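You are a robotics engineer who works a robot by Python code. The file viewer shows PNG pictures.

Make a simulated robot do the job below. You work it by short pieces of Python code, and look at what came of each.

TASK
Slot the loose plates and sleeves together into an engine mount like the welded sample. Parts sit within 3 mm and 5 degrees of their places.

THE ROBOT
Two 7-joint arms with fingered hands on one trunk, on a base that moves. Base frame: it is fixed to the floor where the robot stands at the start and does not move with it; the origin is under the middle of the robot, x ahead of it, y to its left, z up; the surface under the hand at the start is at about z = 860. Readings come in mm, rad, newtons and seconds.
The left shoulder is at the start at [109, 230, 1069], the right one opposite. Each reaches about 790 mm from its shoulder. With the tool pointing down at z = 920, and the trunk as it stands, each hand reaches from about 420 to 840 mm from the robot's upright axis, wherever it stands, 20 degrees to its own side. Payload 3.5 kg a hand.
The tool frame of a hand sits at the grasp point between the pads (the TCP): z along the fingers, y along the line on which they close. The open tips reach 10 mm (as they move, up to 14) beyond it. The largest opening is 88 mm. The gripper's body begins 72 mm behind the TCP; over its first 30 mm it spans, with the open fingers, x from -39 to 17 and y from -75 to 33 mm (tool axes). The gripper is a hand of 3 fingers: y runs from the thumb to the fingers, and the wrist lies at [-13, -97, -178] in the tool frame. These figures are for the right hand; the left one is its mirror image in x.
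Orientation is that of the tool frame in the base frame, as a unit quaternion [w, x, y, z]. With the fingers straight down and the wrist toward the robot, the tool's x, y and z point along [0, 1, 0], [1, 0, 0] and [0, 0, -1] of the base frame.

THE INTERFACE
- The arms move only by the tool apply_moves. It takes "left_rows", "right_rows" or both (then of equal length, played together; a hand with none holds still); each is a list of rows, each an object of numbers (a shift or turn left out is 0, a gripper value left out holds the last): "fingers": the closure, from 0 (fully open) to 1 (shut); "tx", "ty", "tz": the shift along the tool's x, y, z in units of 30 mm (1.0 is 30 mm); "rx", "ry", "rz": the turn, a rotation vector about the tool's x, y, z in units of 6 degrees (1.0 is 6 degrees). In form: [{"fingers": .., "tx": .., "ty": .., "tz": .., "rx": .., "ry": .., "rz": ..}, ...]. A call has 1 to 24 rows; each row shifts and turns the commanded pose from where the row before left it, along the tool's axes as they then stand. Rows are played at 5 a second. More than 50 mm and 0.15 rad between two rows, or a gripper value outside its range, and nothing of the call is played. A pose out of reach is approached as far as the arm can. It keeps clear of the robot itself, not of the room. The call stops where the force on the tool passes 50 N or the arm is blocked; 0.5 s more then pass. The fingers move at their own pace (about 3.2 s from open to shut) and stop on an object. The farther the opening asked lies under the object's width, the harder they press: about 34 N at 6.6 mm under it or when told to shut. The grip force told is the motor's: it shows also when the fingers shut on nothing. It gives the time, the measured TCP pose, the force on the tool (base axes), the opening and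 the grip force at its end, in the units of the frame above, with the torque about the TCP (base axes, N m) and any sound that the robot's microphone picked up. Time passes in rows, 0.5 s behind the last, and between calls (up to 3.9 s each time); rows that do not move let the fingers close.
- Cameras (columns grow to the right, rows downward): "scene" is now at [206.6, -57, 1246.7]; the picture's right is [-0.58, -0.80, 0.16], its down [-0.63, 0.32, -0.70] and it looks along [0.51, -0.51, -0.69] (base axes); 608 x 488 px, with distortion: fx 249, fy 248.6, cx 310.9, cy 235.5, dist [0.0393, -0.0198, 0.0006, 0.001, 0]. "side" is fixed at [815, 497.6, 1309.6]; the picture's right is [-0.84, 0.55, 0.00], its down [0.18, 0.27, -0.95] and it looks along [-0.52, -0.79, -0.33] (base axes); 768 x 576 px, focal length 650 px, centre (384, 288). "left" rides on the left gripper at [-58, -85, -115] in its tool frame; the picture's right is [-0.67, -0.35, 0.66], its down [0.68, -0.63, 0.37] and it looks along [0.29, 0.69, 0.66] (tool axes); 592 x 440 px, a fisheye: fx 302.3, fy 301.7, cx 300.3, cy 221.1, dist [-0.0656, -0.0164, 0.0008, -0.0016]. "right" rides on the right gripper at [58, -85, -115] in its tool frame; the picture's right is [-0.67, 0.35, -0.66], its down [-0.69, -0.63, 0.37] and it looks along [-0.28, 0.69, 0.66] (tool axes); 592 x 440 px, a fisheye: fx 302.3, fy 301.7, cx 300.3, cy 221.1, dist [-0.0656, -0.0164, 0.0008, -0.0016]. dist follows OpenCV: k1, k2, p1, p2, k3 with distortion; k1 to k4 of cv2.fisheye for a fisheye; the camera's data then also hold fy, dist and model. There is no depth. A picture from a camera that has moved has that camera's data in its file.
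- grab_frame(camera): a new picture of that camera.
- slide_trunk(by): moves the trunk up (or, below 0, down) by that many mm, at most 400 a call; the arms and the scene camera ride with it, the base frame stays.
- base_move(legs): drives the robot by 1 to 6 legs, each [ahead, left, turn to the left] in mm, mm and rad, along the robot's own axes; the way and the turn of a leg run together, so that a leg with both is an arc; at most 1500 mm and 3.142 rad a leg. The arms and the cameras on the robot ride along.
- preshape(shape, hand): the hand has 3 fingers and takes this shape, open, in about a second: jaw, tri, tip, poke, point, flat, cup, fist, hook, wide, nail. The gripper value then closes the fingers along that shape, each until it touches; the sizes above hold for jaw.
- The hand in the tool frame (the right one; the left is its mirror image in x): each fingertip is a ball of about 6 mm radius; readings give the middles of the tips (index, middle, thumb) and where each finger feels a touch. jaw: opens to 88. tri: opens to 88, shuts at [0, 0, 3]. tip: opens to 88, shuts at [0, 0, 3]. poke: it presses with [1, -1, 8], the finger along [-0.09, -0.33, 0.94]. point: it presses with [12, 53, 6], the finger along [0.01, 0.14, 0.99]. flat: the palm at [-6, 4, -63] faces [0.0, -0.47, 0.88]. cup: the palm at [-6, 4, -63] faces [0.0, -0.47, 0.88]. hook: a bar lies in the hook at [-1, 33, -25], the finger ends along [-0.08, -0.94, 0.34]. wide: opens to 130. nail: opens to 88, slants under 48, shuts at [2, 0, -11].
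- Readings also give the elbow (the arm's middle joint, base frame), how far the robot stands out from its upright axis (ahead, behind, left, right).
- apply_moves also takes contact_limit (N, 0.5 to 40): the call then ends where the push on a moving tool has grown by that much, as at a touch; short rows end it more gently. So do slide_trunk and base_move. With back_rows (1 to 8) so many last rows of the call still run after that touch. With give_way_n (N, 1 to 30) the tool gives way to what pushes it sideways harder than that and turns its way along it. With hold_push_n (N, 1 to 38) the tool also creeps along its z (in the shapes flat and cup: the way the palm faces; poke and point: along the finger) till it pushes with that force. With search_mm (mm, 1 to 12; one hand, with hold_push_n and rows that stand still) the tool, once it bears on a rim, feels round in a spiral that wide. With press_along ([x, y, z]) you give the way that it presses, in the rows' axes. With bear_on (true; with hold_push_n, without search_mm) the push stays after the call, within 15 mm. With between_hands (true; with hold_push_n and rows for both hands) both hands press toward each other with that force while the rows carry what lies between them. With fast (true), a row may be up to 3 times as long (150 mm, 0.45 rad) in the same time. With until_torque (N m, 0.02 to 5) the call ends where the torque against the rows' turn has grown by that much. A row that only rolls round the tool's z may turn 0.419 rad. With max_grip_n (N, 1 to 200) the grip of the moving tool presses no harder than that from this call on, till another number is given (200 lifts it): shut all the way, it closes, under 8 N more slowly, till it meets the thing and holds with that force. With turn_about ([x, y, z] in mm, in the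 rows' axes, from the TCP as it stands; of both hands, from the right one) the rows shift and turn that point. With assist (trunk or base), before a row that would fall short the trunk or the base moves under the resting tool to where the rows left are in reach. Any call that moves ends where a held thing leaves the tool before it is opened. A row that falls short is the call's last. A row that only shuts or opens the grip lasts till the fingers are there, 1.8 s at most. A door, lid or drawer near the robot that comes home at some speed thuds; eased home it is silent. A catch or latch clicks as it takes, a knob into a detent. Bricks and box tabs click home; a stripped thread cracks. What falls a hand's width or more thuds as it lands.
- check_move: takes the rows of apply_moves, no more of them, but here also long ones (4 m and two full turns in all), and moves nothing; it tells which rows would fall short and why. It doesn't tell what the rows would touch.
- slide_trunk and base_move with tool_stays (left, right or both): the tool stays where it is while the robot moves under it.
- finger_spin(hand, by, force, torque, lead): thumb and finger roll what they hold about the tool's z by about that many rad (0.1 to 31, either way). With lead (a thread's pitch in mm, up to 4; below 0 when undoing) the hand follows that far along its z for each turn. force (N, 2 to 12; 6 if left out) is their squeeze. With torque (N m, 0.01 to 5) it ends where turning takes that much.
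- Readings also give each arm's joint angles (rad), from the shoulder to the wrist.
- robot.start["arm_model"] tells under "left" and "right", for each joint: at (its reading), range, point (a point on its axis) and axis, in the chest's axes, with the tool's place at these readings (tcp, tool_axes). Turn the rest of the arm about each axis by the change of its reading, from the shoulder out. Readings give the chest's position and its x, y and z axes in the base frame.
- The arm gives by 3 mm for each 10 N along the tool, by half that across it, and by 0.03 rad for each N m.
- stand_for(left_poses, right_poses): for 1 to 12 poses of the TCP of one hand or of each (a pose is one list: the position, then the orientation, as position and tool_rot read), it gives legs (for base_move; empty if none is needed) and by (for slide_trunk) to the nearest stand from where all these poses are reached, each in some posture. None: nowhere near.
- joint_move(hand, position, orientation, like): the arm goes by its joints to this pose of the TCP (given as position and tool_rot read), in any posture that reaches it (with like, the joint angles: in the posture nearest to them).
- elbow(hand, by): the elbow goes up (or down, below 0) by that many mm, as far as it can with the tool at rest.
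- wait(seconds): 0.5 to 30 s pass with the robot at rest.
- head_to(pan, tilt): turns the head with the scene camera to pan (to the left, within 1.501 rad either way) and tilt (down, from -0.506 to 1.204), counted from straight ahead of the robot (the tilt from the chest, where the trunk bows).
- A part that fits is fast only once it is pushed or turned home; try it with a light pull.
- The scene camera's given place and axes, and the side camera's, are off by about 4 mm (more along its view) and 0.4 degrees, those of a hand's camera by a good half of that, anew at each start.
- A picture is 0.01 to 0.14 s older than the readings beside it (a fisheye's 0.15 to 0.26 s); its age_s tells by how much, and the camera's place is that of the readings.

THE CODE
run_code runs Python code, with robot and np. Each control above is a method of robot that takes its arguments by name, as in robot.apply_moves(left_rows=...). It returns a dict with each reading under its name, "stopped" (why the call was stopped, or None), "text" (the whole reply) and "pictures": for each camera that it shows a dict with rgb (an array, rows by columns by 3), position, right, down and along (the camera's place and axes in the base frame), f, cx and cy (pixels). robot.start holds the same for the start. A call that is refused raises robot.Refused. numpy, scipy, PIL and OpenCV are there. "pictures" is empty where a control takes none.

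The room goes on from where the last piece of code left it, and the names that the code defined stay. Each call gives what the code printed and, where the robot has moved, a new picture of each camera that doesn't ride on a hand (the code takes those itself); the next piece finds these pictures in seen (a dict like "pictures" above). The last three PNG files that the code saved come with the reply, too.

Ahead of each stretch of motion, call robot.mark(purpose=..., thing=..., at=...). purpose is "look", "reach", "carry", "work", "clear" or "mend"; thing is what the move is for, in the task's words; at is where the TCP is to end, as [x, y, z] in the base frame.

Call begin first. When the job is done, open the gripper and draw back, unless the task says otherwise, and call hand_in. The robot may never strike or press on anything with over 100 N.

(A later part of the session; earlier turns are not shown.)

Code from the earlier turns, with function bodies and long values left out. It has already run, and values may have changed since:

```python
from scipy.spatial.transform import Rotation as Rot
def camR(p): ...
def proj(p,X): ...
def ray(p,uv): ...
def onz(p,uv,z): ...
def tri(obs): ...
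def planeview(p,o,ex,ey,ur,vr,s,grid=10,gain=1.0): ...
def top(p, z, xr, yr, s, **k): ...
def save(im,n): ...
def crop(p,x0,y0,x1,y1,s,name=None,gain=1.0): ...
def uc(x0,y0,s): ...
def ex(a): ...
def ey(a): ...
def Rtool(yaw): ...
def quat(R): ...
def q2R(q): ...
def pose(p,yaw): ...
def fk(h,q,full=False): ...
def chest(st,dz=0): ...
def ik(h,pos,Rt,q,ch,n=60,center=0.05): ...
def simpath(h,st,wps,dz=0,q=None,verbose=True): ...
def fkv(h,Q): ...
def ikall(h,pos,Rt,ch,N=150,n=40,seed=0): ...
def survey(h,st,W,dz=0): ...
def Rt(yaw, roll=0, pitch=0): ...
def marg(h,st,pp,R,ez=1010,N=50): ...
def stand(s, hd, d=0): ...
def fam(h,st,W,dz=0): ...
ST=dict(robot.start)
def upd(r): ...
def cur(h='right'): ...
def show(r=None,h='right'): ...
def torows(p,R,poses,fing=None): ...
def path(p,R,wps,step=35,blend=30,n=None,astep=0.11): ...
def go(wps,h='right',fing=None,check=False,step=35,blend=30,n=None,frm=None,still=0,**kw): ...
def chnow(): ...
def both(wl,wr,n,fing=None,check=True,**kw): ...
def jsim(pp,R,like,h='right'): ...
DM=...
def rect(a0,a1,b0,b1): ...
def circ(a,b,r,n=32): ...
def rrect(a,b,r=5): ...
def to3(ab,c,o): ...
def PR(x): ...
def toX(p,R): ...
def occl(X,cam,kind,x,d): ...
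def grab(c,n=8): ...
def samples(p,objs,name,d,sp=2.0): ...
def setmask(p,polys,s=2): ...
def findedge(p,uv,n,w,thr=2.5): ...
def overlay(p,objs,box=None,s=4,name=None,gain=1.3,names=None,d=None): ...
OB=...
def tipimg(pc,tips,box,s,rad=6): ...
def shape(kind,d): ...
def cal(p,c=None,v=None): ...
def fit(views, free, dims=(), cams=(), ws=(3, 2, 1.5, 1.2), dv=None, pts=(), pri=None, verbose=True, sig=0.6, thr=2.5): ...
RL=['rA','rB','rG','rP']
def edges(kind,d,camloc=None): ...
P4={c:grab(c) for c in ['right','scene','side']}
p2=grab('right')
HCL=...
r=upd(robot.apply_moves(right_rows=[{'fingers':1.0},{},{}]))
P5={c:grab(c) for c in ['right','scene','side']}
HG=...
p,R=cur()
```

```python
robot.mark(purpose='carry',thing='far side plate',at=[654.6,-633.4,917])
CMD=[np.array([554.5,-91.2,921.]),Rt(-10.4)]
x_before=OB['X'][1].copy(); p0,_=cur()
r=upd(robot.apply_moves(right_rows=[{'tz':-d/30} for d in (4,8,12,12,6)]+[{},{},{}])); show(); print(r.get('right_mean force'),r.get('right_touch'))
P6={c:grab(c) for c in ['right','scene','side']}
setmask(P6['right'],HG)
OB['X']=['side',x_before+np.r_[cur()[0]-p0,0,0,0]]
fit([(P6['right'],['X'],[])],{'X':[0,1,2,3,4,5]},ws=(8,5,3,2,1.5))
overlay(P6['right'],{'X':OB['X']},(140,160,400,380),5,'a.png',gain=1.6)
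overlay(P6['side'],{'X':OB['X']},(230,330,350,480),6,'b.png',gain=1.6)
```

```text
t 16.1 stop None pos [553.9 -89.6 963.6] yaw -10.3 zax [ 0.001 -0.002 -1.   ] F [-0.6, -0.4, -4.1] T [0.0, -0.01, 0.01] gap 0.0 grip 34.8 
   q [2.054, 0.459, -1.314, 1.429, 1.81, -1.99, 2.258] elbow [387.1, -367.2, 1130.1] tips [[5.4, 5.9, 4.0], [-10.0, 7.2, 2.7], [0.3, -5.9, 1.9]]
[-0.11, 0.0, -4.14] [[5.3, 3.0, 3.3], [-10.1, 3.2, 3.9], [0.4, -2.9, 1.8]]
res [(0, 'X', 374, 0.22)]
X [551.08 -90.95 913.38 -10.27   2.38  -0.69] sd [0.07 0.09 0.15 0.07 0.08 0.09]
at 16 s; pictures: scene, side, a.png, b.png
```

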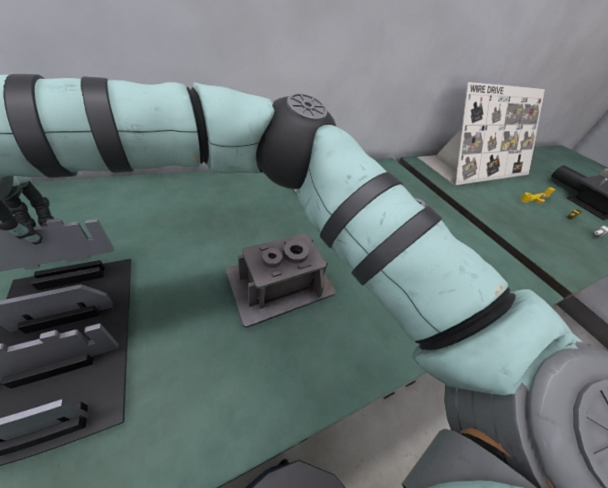

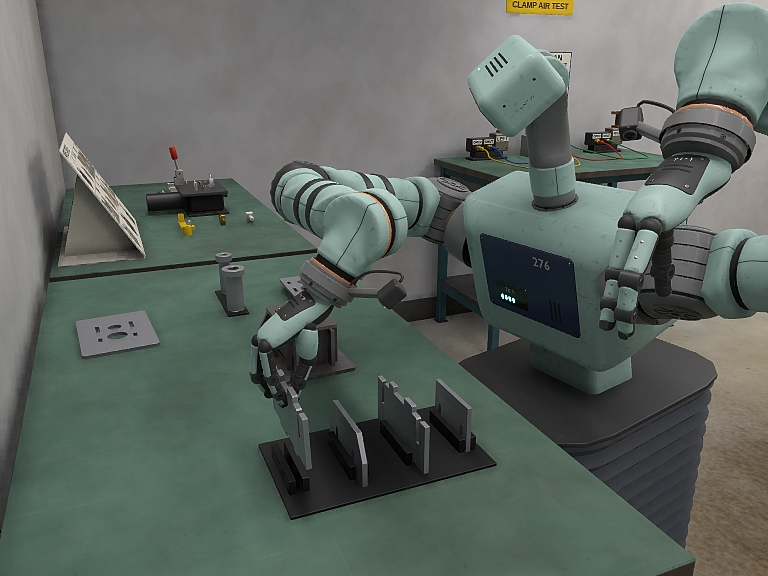

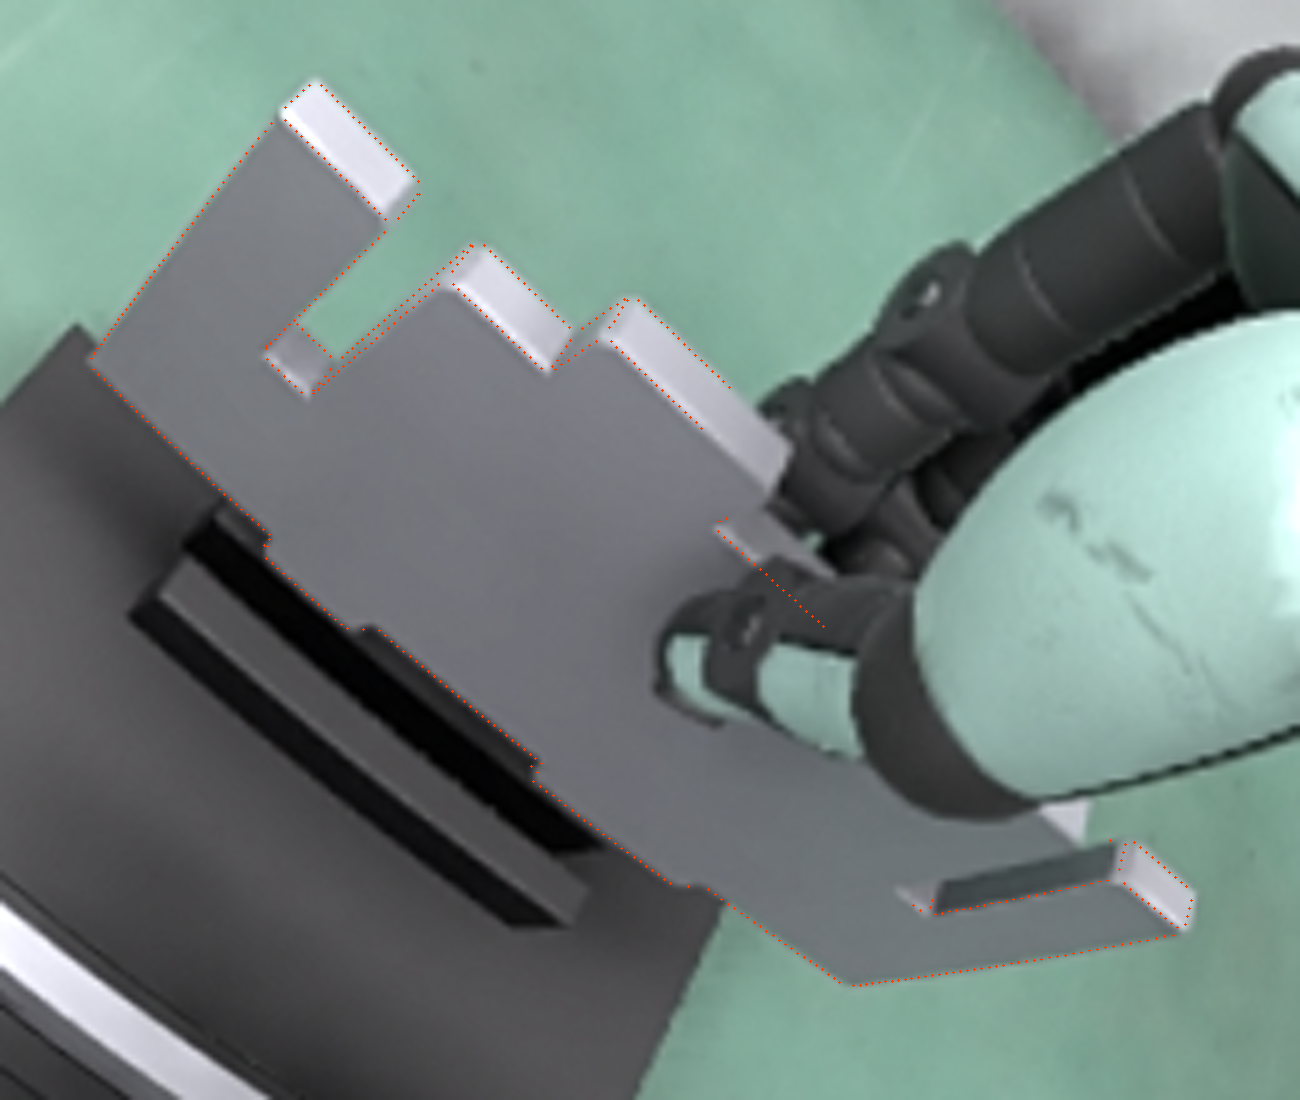

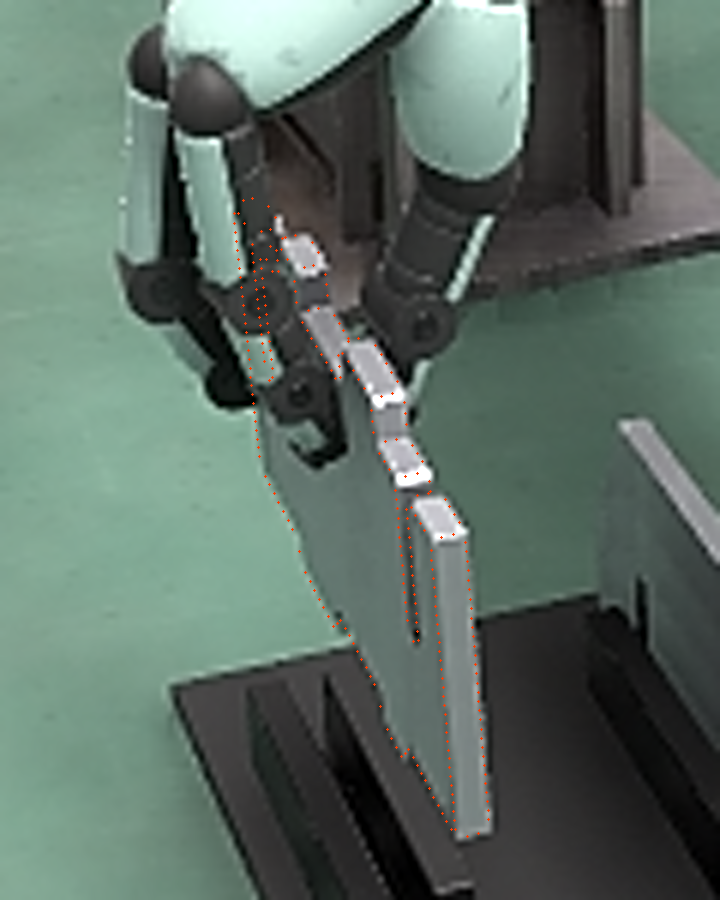

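```python
HG=[[[580,480],[600,460],[630,440],[680,380],[790,330],[1184,380],[1184,880],[920,880],[920,750],[840,605],[700,645],[660,654],[620,632],[565,615],[535,598],[540,560],[580,536],[612,542],[590,515],[600,498]]]
setmask(P6['right'],HG)
fit([(P6['right'],['X'],[])],{'X':[0,1,2,3,4,5]},dims=['bs0','bs1','bl0','bl1','bh','H','sd','sw','th','tl0','tl1'],ws=(2,1.5,1.2))
o,Rx=PR(OB['X'][1])
save(planeview(cal(P6['right']),o-3*Rx[:,0],-Rx[:,1],-Rx[:,2],(-75,75),(-75,15),9,gain=1.7),'a.png')
def tool_for(xheld,xgoal,frm=None):
    p,R=cur() if frm is None else frm; o,Ro=PR(xheld); g,Rg=PR(xgoal); dR=Rg@Ro.T
    return g+dR@(p-o),dR@R
def onbase(off,yaw=0,key='base'):
    o,Rb=PR(OB[key][1]); return toX(o+Rb@np.array(off,float),Rb@Rot.from_euler('z',yaw,degrees=True).as_matrix())
def inhand(x,frm=None):
    p,R=cur() if frm is None else frm; o,Ro=PR(x); return R.T@(o-p),R.T@Ro
def fromhand(ih):
    p,R=cur(); return toX(p+R@ih[0],R@ih[1])
IH=inhand(OB['X'][1])
pg,Rg=tool_for(OB['X'][1],onbase([28,0,22])); print(pg,Rg.round(3))
wp=[(pg+[-8,70,28],Rg),(pg,Rg)]
go(wp,check=True,step=36)
```

```text
res [(0, 'X', 432, 0.18)]
{'bs0': 20.31, 'bs1': 35.89, 'bl0': -37.85, 'bl1': -10.94, 'bh': 6.34, 'H': 60.15, 'sd': 30.7, 'sw': 6.62, 'th': 9.07, 'tl0': 12.03, 'tl1': 34.14}
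X [551.22 -91.03 913.19 -10.3    2.02  -0.79] sd [0.19 0.12 0.44 0.09 0.23 0.12]
[ 655.33961564 -632.25230514  939.01233945] [[ 0.102  0.994  0.038]
 [ 0.995 -0.102  0.009]
 [ 0.012  0.037 -0.999]]
18 every row is in reach
right fingertips at the last pose, as now bent (base frame): [[661.0, -630.0, 934.0], [661.0, -645.0, 935.0], [649.0, -633.0, 935.0]]
at 16 s; pictures: scene, side, a.png
```

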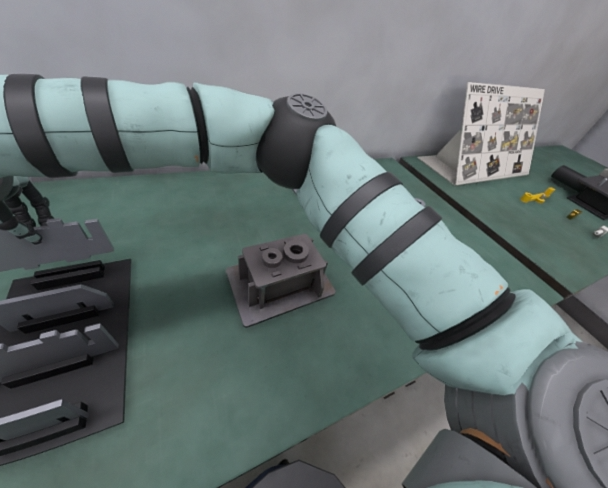

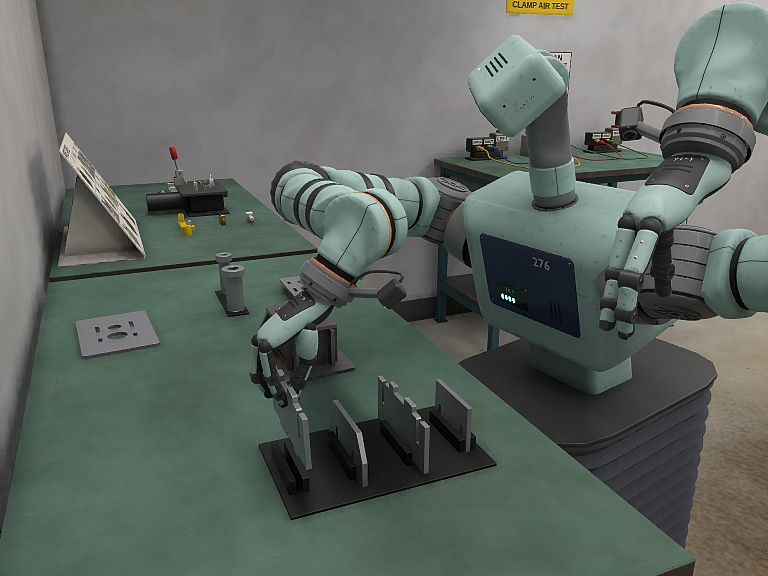

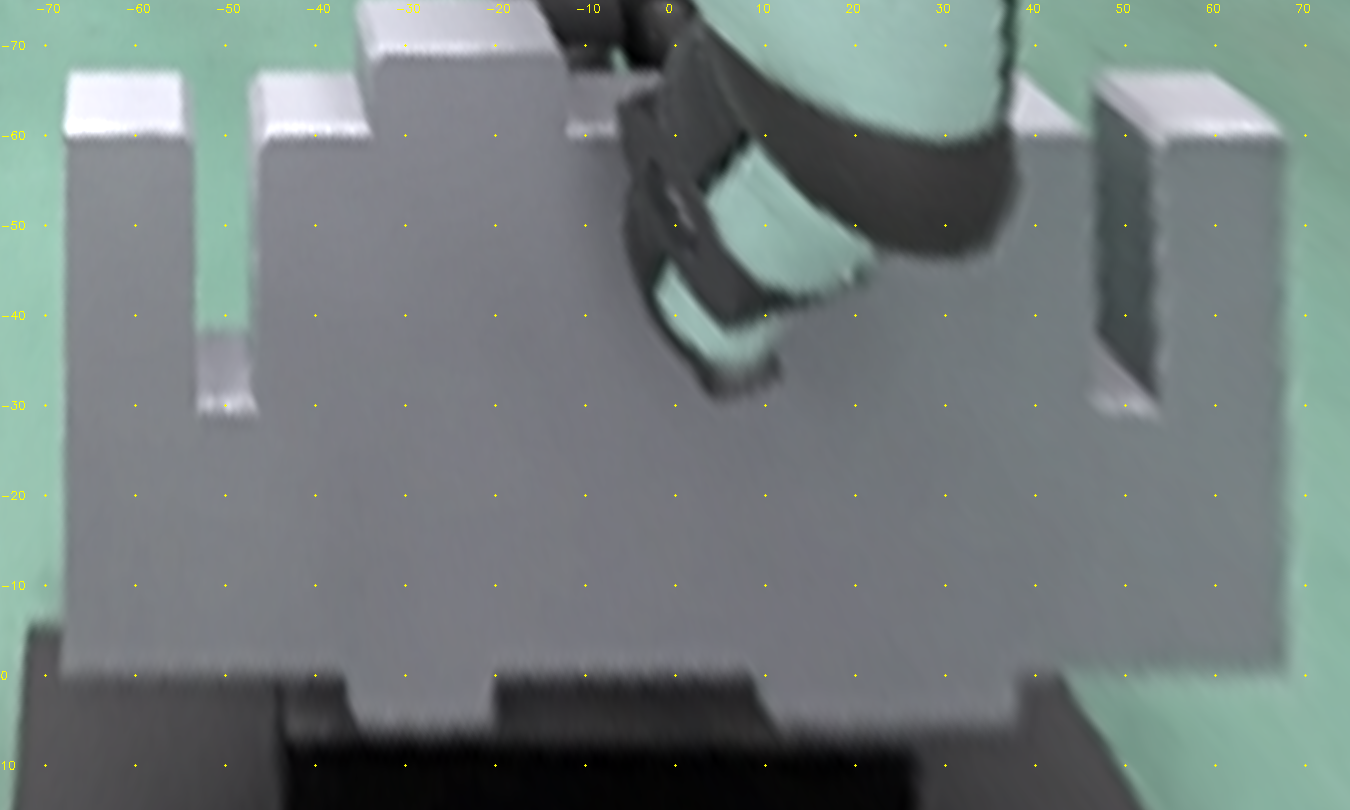

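```python
DM.update(L=68.,H=60.,bh=5.8,bs0=20.1,bs1=35.9,bl0=-37.9,bl1=-10.1,sd=30.5,sw=6.6,th=9.,tl0=12.1,tl1=33.9,ts0=-31.9,ts1=-18.1,ch=60.)
r=go(wp,step=36,still=3)
P7={c:grab(c) for c in ['right','scene','side']}
setmask(P7['right'],HG)
OB['X']=['side',fromhand(IH)]
fit([(P7['right'],['X'],[])],{'X':[0,1,2,3,4,5]},ws=(8,5,3,2,1.5))
OB['Y']=['base',OB['base'][1].copy()]
fit([(P7['right'],['Y'],['X'])],{'Y':[0,1,2,3,4,5]},ws=(5,3,2,1.5))
overlay(P7['right'],{k:OB[k] for k in 'XY'},(90,150,400,410),4,'a.png',gain=1.4)
```

```text
t 21.2 stop None pos [ 656.2 -630.6  937.3] yaw -5.8 zax [ 0.036  0.008 -0.999] F [0.6, -0.5, -3.1] T [-0.01, -0.02, 0.03] gap 0.0 grip 33.9 
   q [1.37, 1.433, -0.887, 1.241, 1.747, -1.243, 0.663] elbow [264.9, -654.2, 1073.8] tips [[5.4, 5.9, 4.0], [-10.2, 6.4, 3.5], [0.3, -5.9, 1.9]]
res [(0, 'X', 417, 0.15)]
X [ 652.9  -630.94  885.52   -5.4     1.51   -0.68] sd [0.07 0.09 0.13 0.07 0.07 0.09]
res [(0, 'Y', 379, 0.1)]
Y [ 627.93 -631.19  866.38   -5.91   -0.2    -0.21] sd [0.04 0.05 0.12 0.05 0.2  0.11]
at 21 s; pictures: scene, side, a.png
```

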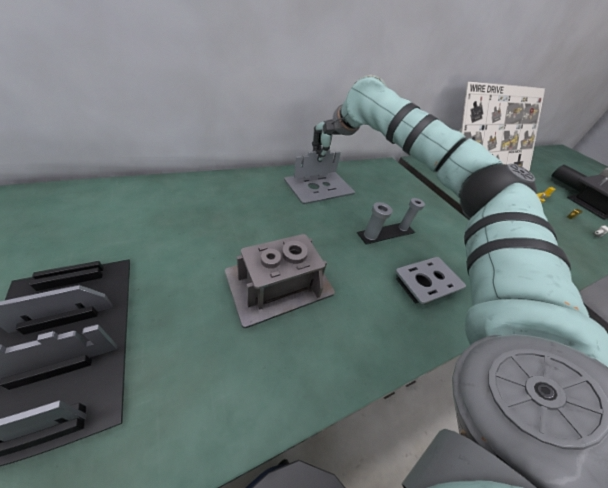

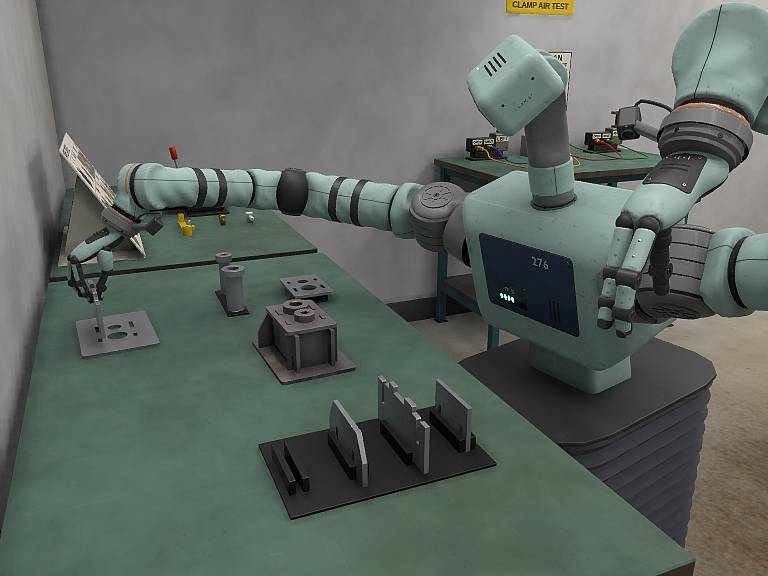

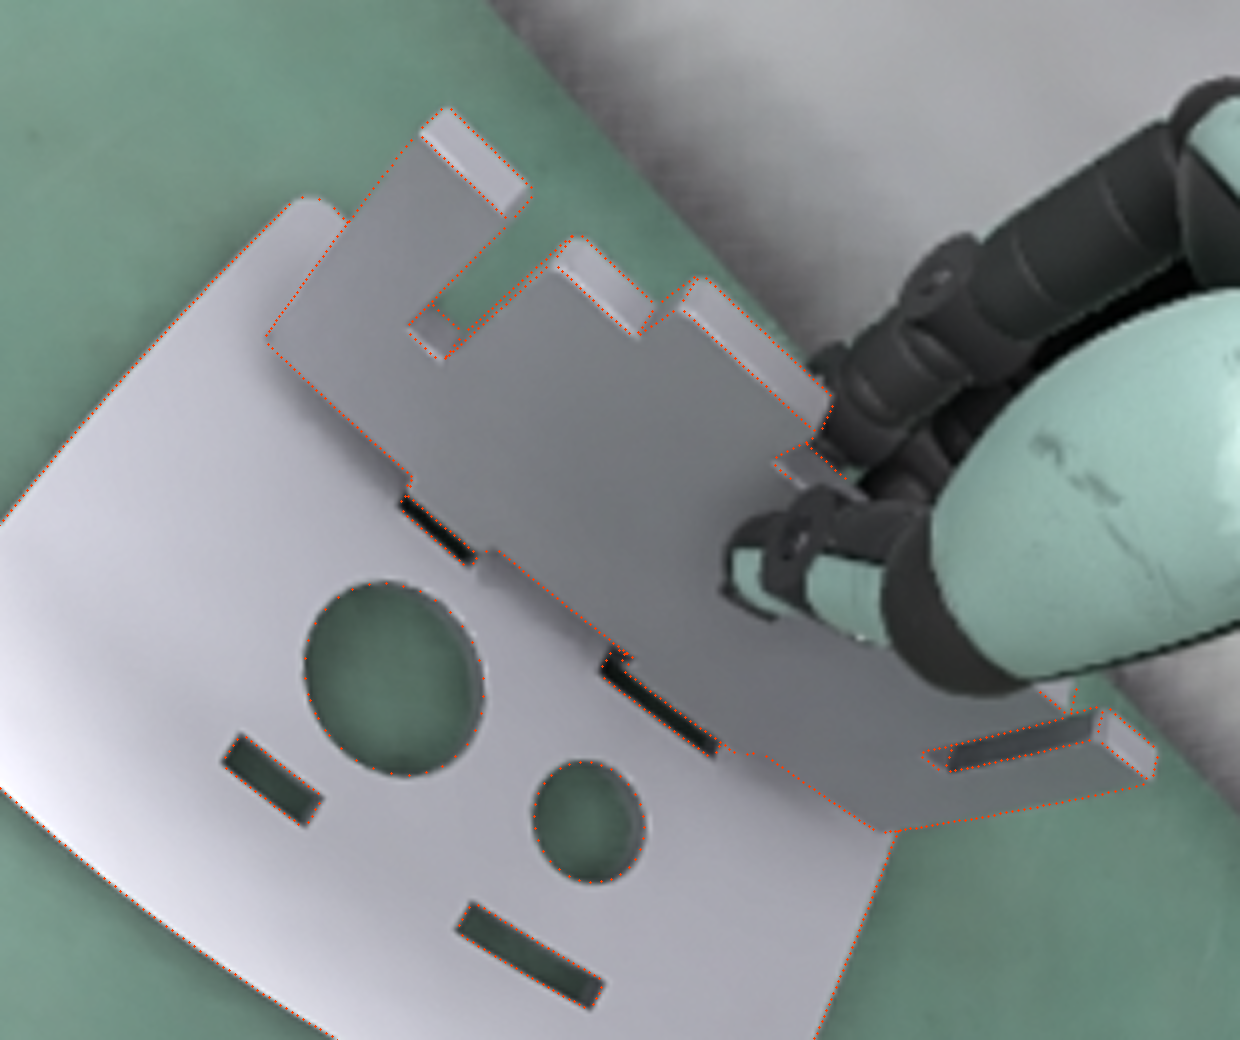

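```python
def rel(a,b):
    o,Ra=PR(OB[a][1]); q,Rb=PR(OB[b][1]); return toX(Rb.T@(o-q),Rb.T@Ra)
fit([(P7['right'],['Y'],['X'])],{'Y':[0,1,2,3]},dims=['bw','ks0','ks1','kl0','kl1','rb','rs'],ws=(1.5,1.2))
print('rel',rel('X','Y').round(2))
OB['base'][1]=OB['Y'][1].copy(); IH=inhand(OB['X'][1])
LOG=[]
def meas(kind,mask=None,occ=(),box=(90,150,400,410),ws=(6,4,2.5,1.5,1.2),gain=1.4):
    global IH,PC
    PC={c:grab(c) for c in ['right','scene','side']}; LOG.append(PC); pr=PC['right']; setmask(pr,mask or HG)
    OB['X']=[kind,fromhand(IH)]
    fit([(pr,['X'],['base']+list(occ))],{'X':[0,1,2,3,4,5]},ws=ws)
    fit([(pr,['base'],['X']+list(occ))],{'base':[0,1,2,3]},ws=(5,3,2,1.5,1.2))
    IH=inhand(OB['X'][1]); print('rel',rel('X','base').round(2),'inhand',IH[0].round(2),Rot.from_matrix(Rt(0)@IH[1]).as_euler('ZYX',degrees=True).round(2),'meanF',ST.get('right_mean force'))
    overlay(pr,{k:OB[k] for k in ['X','base']+list(occ)},box,4,'a.png',gain=gain)
pg,Rg=tool_for(OB['X'][1],onbase([28.2,0,8.3]))
r=go([(pg,Rg)],n=3,still=2); meas('side')
```

```text
res [(0, 'Y', 382, 0.05)]
{'bw': 6.47, 'ks0': 19.74, 'ks1': 36.2, 'kl0': -38.36, 'kl1': -9.73, 'rb': 16.39, 'rs': 11.36}
Y [ 627.94 -631.21  866.34   -5.9    -0.2    -0.21] sd [0.04 0.04 0.1  0.05]
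rel [24.88  2.76 19.11  0.51  1.71 -0.46]
t 22.3 stop None pos [ 657.4 -636.8  924.8] yaw -6.4 zax [ 0.066  0.016 -0.998] F [-0.7, 0.4, -4.6] T [0.01, 0.03, -0.04] gap 0.0 grip 34.4 
   q [1.321, 1.447, -0.878, 1.255, 1.719, -1.162, 0.651] elbow [257.9, -659.1, 1070.2] tips [[5.4, 5.9, 4.0], [-10.2, 6.4, 3.5], [0.3, -5.9, 1.9]]
res [(0, 'X', 412, 0.2)]
X [ 655.25 -637.64  873.87   -5.99   -0.3    -0.15] sd [0.08 0.1  0.14 0.08 0.08 0.1 ]
res [(0, 'base', 397, 0.08)]
base [ 628.02 -632.49  865.81   -6.08   -0.2    -0.21] sd [0.04 0.04 0.08 0.04]
rel [27.66 -2.26  7.96  0.1  -0.1   0.06] inhand [-2.26 -5.29 50.66] [ 0.3   3.36 -1.47] meanF [-0.18, -0.07, -4.2]
at 22 s; pictures: scene, side, a.png
```

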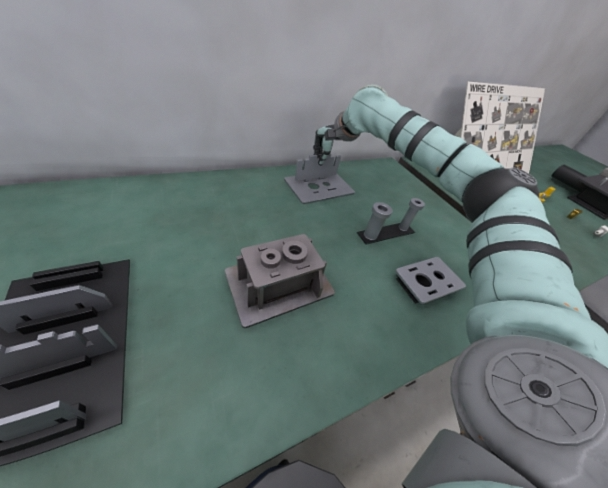

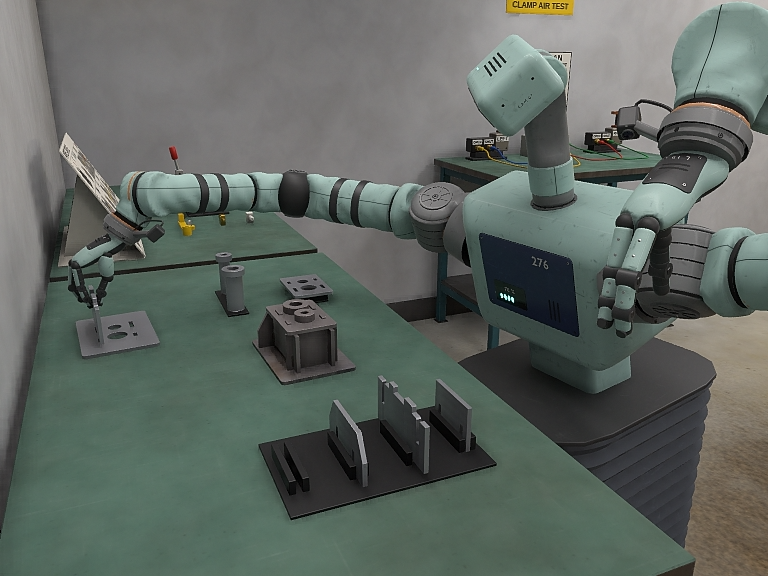

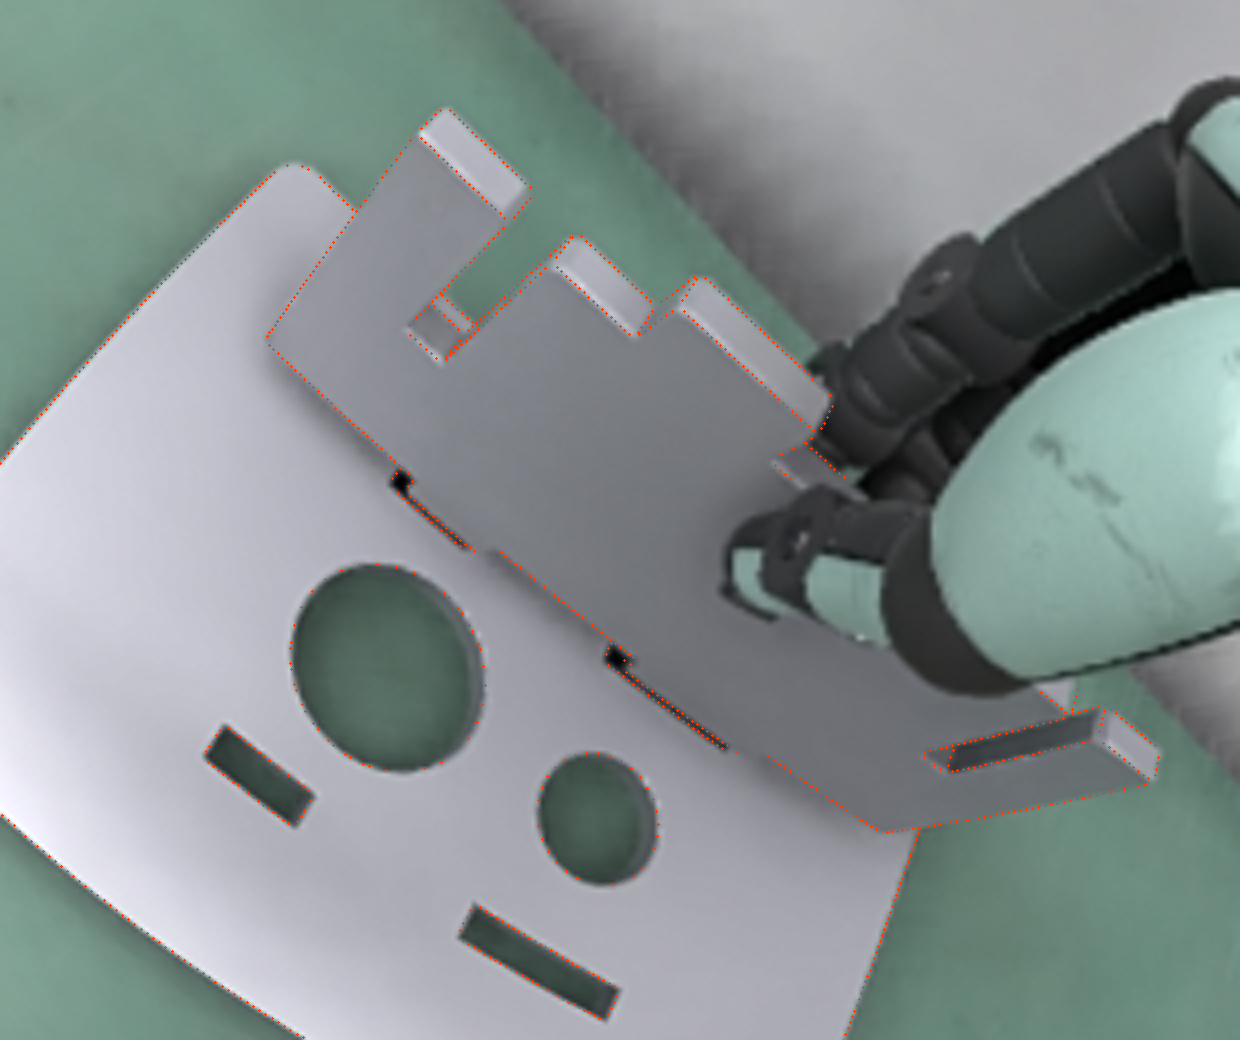

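```python
def nudge(d,n=2,still=2,w=(0,0,0),**kw):
    # d in the base plate's axes
    p,R=cur(); Rb=Rot.from_euler('z',OB['base'][1][3],degrees=True).as_matrix()
    dR=Rot.from_rotvec(Rb@np.array(w,float),degrees=True).as_matrix()
    return go([(p+Rb@np.array(d,float),dR@R)],n=n,still=still,**kw)
r=nudge([0.3,2.1,-1.2]); meas('side')
```

```text
t 23.2 stop None pos [ 657.7 -634.1  925.6] yaw -6.4 zax [ 0.067  0.017 -0.998] F [0.0, 0.5, -3.9] T [0.03, 0.0, 0.05] gap 0.0 grip 34.0 
   q [1.323, 1.443, -0.878, 1.258, 1.714, -1.162, 0.658] elbow [254.9, -656.1, 1068.2] tips [[5.7, 5.6, 3.7], [-8.3, 7.2, 3.2], [-0.5, -6.4, 2.8]]
res [(0, 'X', 400, 0.18)]
X [ 656.28 -634.82  874.59   -4.63   -0.08    0.24] sd [0.08 0.11 0.14 0.08 0.08 0.09]
res [(0, 'base', 394, 0.07)]
base [ 628.05 -632.58  867.53   -5.93   -0.2    -0.21] sd [0.04 0.03 0.08 0.04]
rel [28.33  0.66  6.96  1.29  0.12  0.46] inhand [-2.14 -4.65 50.78] [ 1.65  3.69 -1.07] meanF [0.2, 0.37, -4.06]
at 23 s; pictures: scene, side, a.png
```

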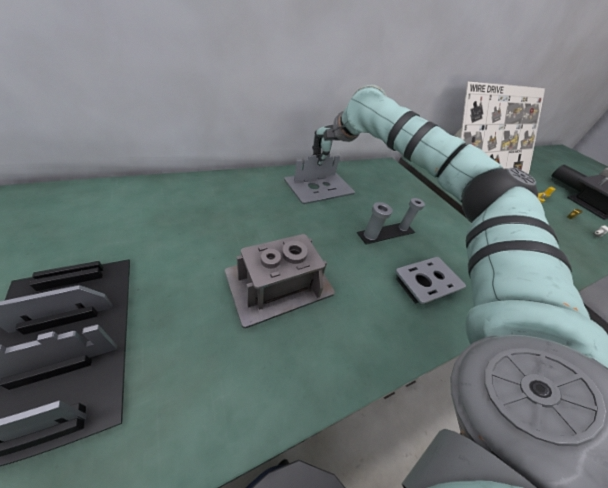

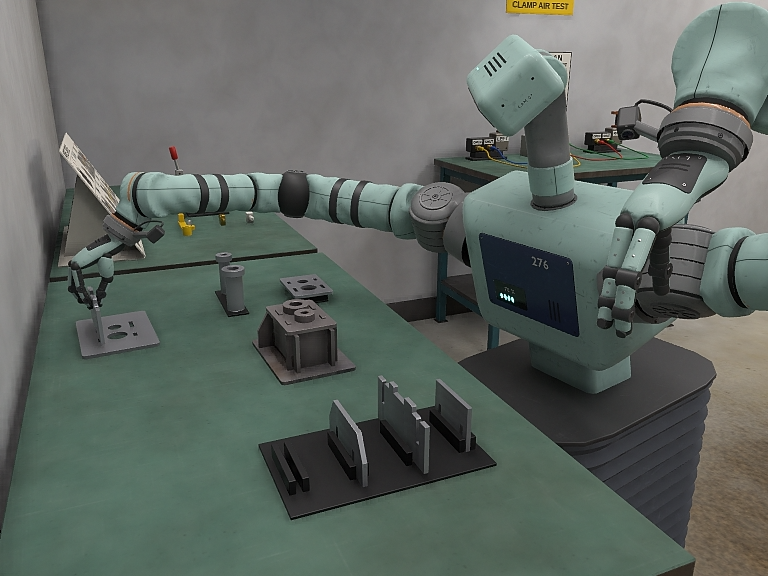

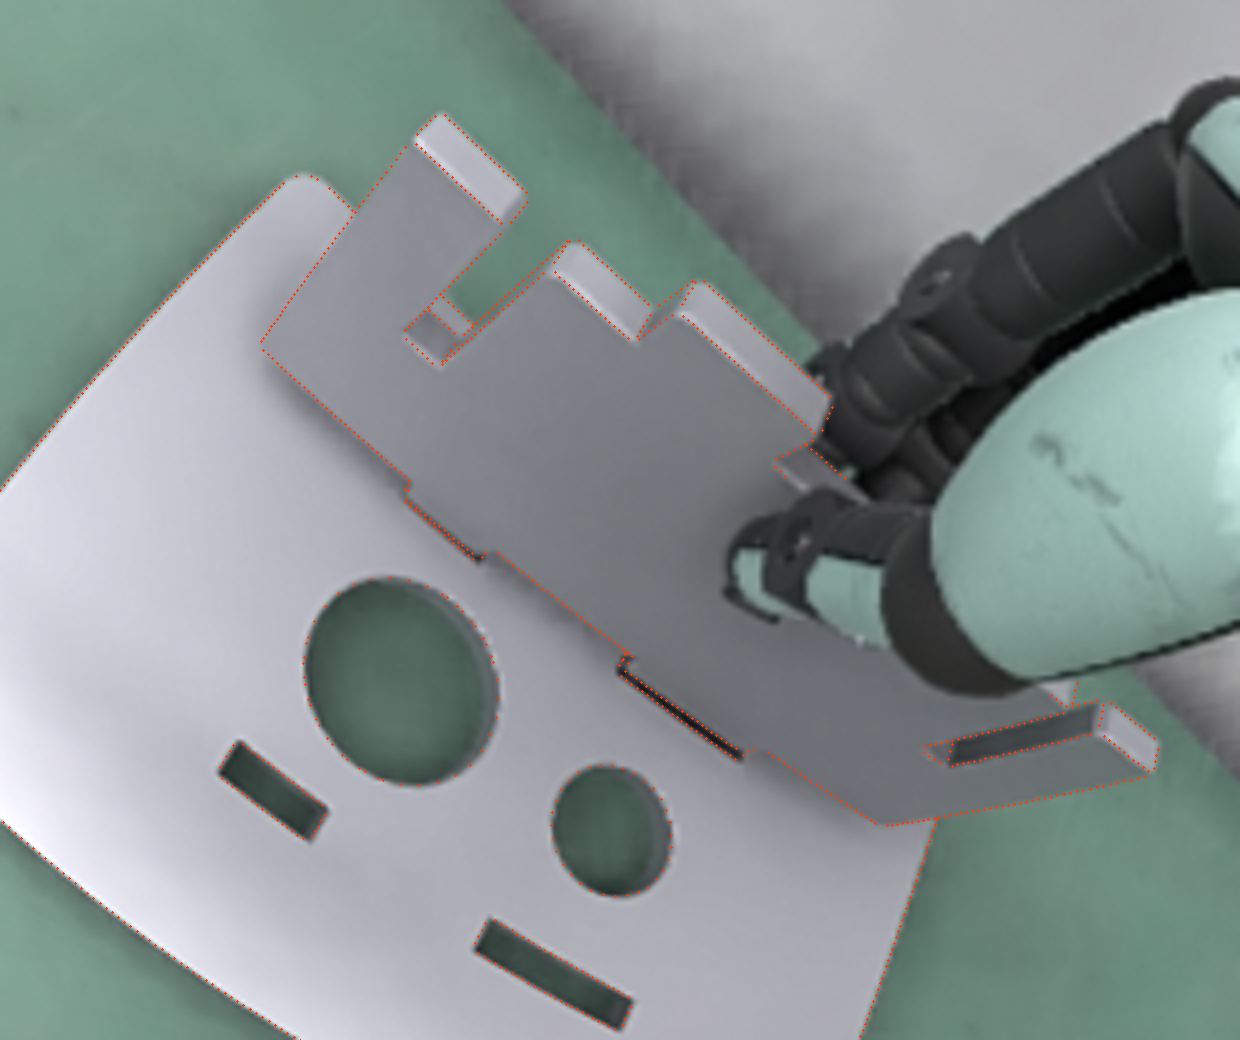

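```python
def steps(L,still=2,**kw):
    p0,R0=cur(); p,R=p0,R0; Rb=Rot.from_euler('z',OB['base'][1][3],degrees=True).as_matrix(); ps=[]
    for s in L:
        p=p+Rb@np.array(s[:3],float)
        if len(s)>3: R=Rot.from_rotvec(Rb@np.array(s[3:],float),degrees=True).as_matrix()@R
        ps.append((p,R))
    r=upd(robot.apply_moves(right_rows=torows(p0,R0,ps+[ps[-1]]*still),**kw)); show()
    if r.get('sound') : print('SOUND',r['sound'])
    return r
r=steps([[-0.25,-0.45,-0.3,-0.3,0,-1.2],[0,0,-0.5],[0,0,-1.2],[0,0,-1.5]]); meas('side')
```

```text
t 24.5 stop None pos [ 655.5 -635.3  921.5] yaw -7.5 zax [ 0.066  0.016 -0.998] F [-0.1, -1.3, -1.8] T [0.0, -0.01, -0.01] gap 0.0 grip 33.9 
   q [1.318, 1.447, -0.883, 1.267, 1.7, -1.161, 0.684] elbow [254.8, -661.8, 1067.8] tips [[5.7, 5.6, 3.7], [-8.3, 7.2, 3.2], [-0.5, -6.4, 2.8]]
res [(0, 'X', 367, 0.18)]
X [ 654.78 -634.86  871.2    -5.38   -0.62    0.68] sd [0.1  0.1  0.15 0.08 0.1  0.09]
res [(0, 'base', 387, 0.07)]
base [ 627.45 -631.76  866.12   -5.92   -0.2    -0.21] sd [0.04 0.03 0.08 0.04]
rel [27.52 -0.28  4.97  0.53 -0.41  0.89] inhand [-0.87 -3.96 50.15] [ 2.06  3.08 -0.56] meanF [0.19, -0.54, -2.23]
at 25 s; pictures: scene, side, a.png
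```

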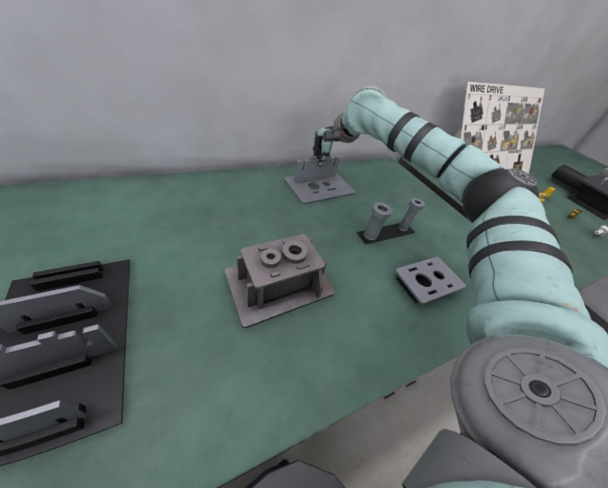

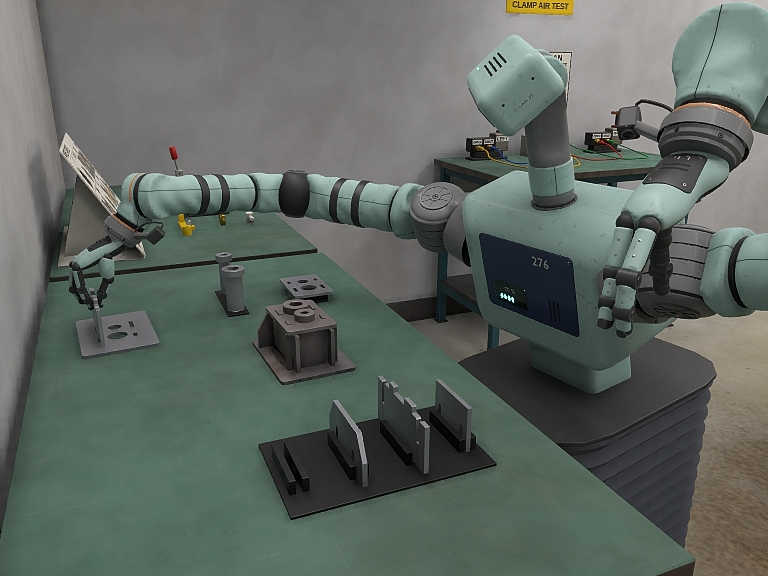

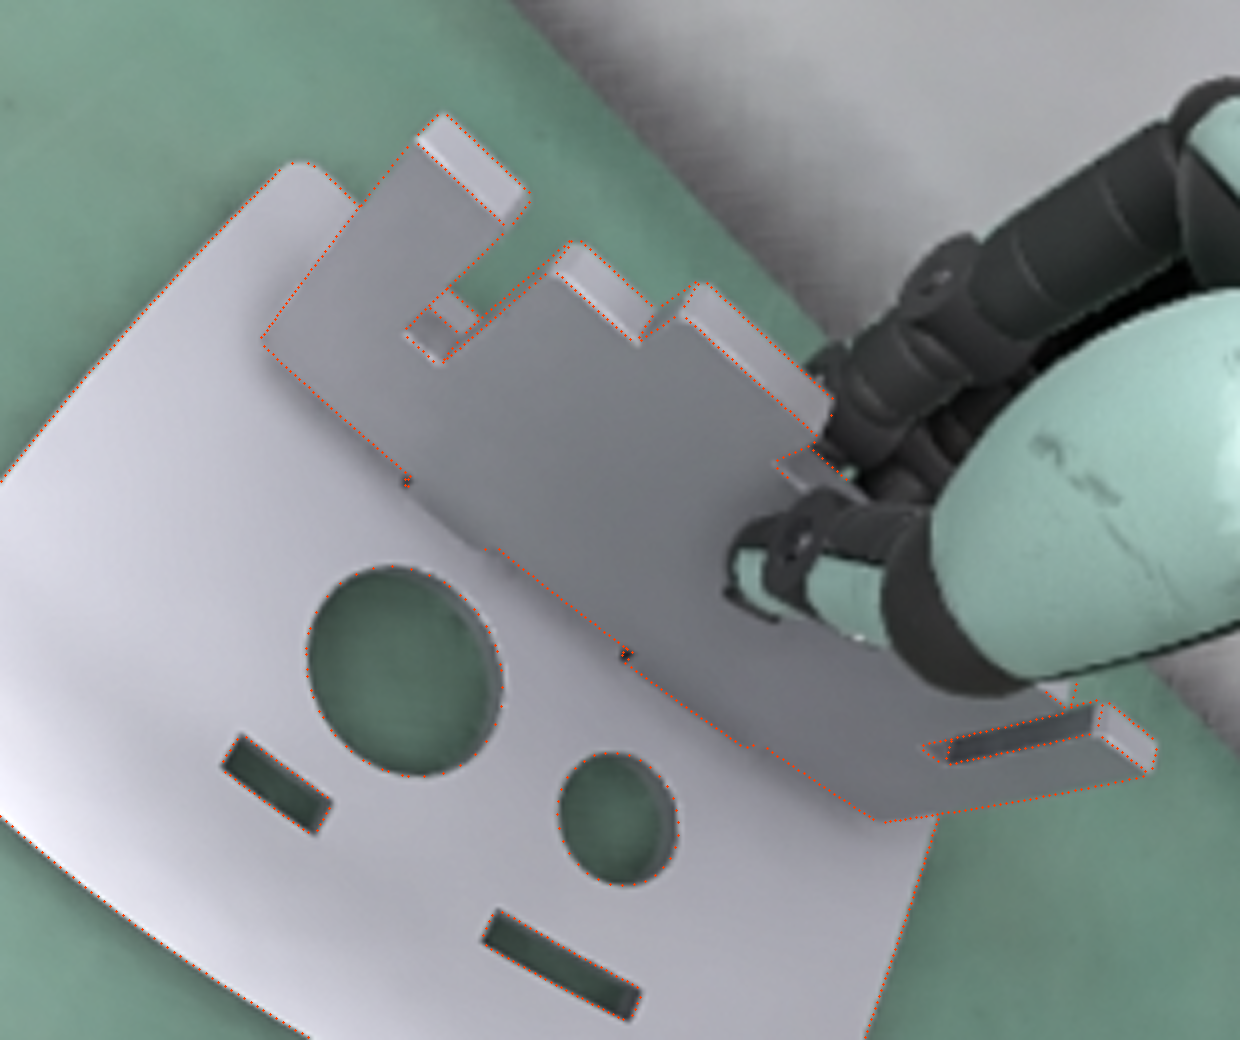

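```python
robot.mark(purpose='work',thing='far side plate into the base plate slots',at=[656,-635,914])
r=steps([[0.4,0.15,0,0,0,-0.35],[0.4,0.15,-0.5,0,0,-0.35],[0,0,-1],[0,0,-1]]); meas('side')
```

```text
t 25.8 stop None pos [ 655.8 -635.   920.1] yaw -8.3 zax [ 0.066  0.007 -0.998] F [0.3, 0.4, -4.0] T [-0.01, -0.01, 0.03] gap 0.0 grip 34.1 
   q [1.321, 1.445, -0.892, 1.278, 1.672, -1.162, 0.721] elbow [258.2, -658.1, 1065.7] tips [[5.7, 5.6, 3.7], [-9.4, 6.3, 2.8], [-0.5, -6.5, 1.6]]
res [(0, 'X', 389, 0.2)]
X [ 656.93 -634.58  869.59   -6.55   -0.9     0.48] sd [0.1  0.11 0.15 0.08 0.1  0.09]
res [(0, 'base', 400, 0.07)]
base [ 628.52 -631.02  866.61   -6.04   -0.2    -0.21] sd [0.03 0.03 0.08 0.04]
rel [28.64 -0.56  2.88 -0.52 -0.7   0.69] inhand [-0.23 -2.18 50.48] [ 1.71  2.79 -0.33] meanF [-0.04, 0.05, -3.62]
at 26 s; pictures: scene, side, a.png
```

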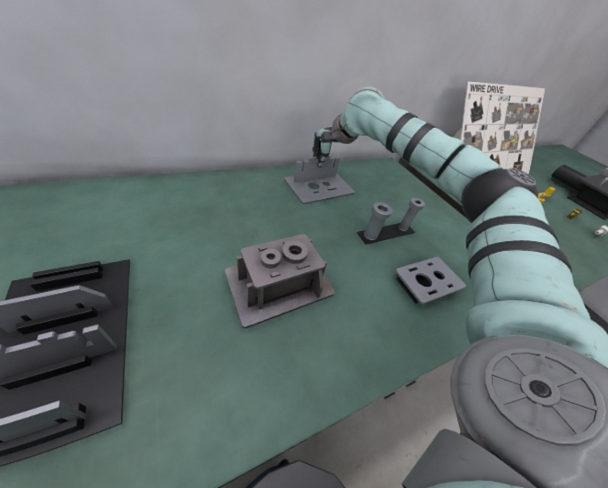

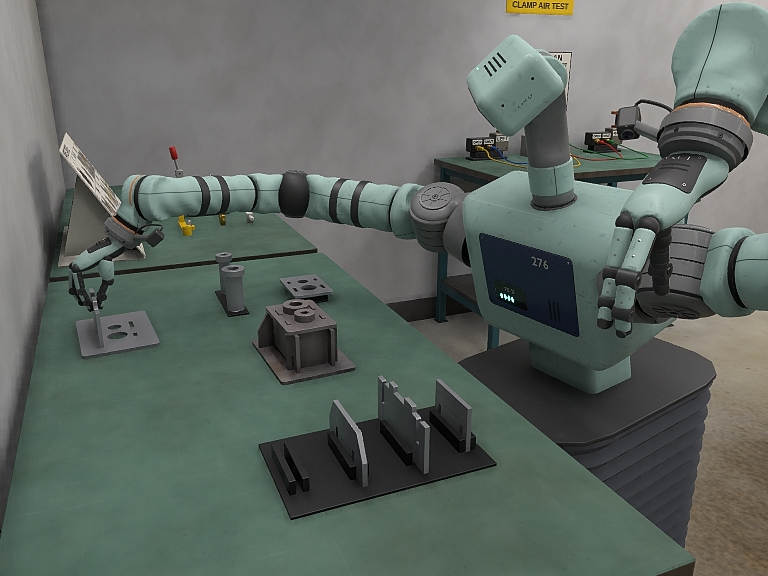

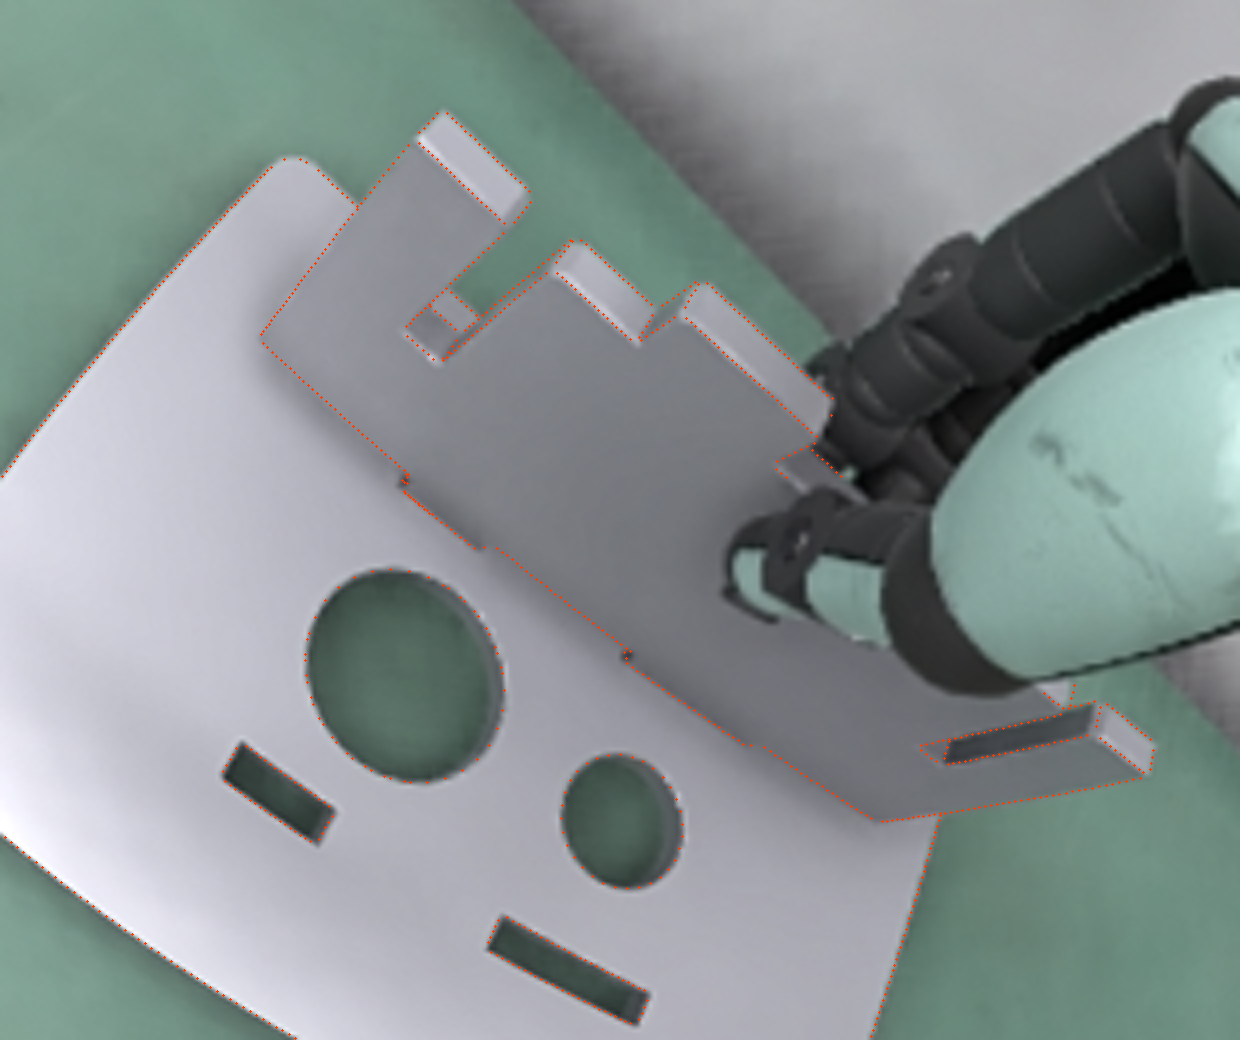

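```python
r=steps([[0.1,0.2,-1.3,0,0,0.2],[0.1,0.2,-1.3],[0,0,-1.2],[0,0,-1.1],[0,0,-1]]); meas('side')
```

```text
t 27.3 stop None pos [ 656.7 -633.9  918.1] yaw -8.5 zax [ 0.067  0.005 -0.998] F [0.2, -1.1, 4.0] T [0.0, 0.02, 0.05] gap 0.0 grip 34.0 
   q [1.316, 1.436, -0.892, 1.267, 1.665, -1.154, 0.716] elbow [258.7, -659.5, 1065.9] tips [[5.7, 5.6, 3.7], [-9.4, 6.3, 2.8], [-1.3, -6.0, 2.0]]
res [(0, 'X', 388, 0.18)]
X [ 655.97 -635.95  866.97   -6.48   -0.14   -0.18] sd [0.08 0.1  0.14 0.07 0.08 0.09]
res [(0, 'base', 397, 0.07)]
base [ 627.81 -632.69  867.04   -5.99   -0.2    -0.21] sd [0.03 0.03 0.08 0.04]
rel [28.34 -0.3  -0.16 -0.49  0.07  0.03] inhand [-2.89 -3.77 50.95] [ 1.94  3.65 -0.89] meanF [0.08, -0.99, 2.35]
at 27 s; pictures: scene, side, a.png
```

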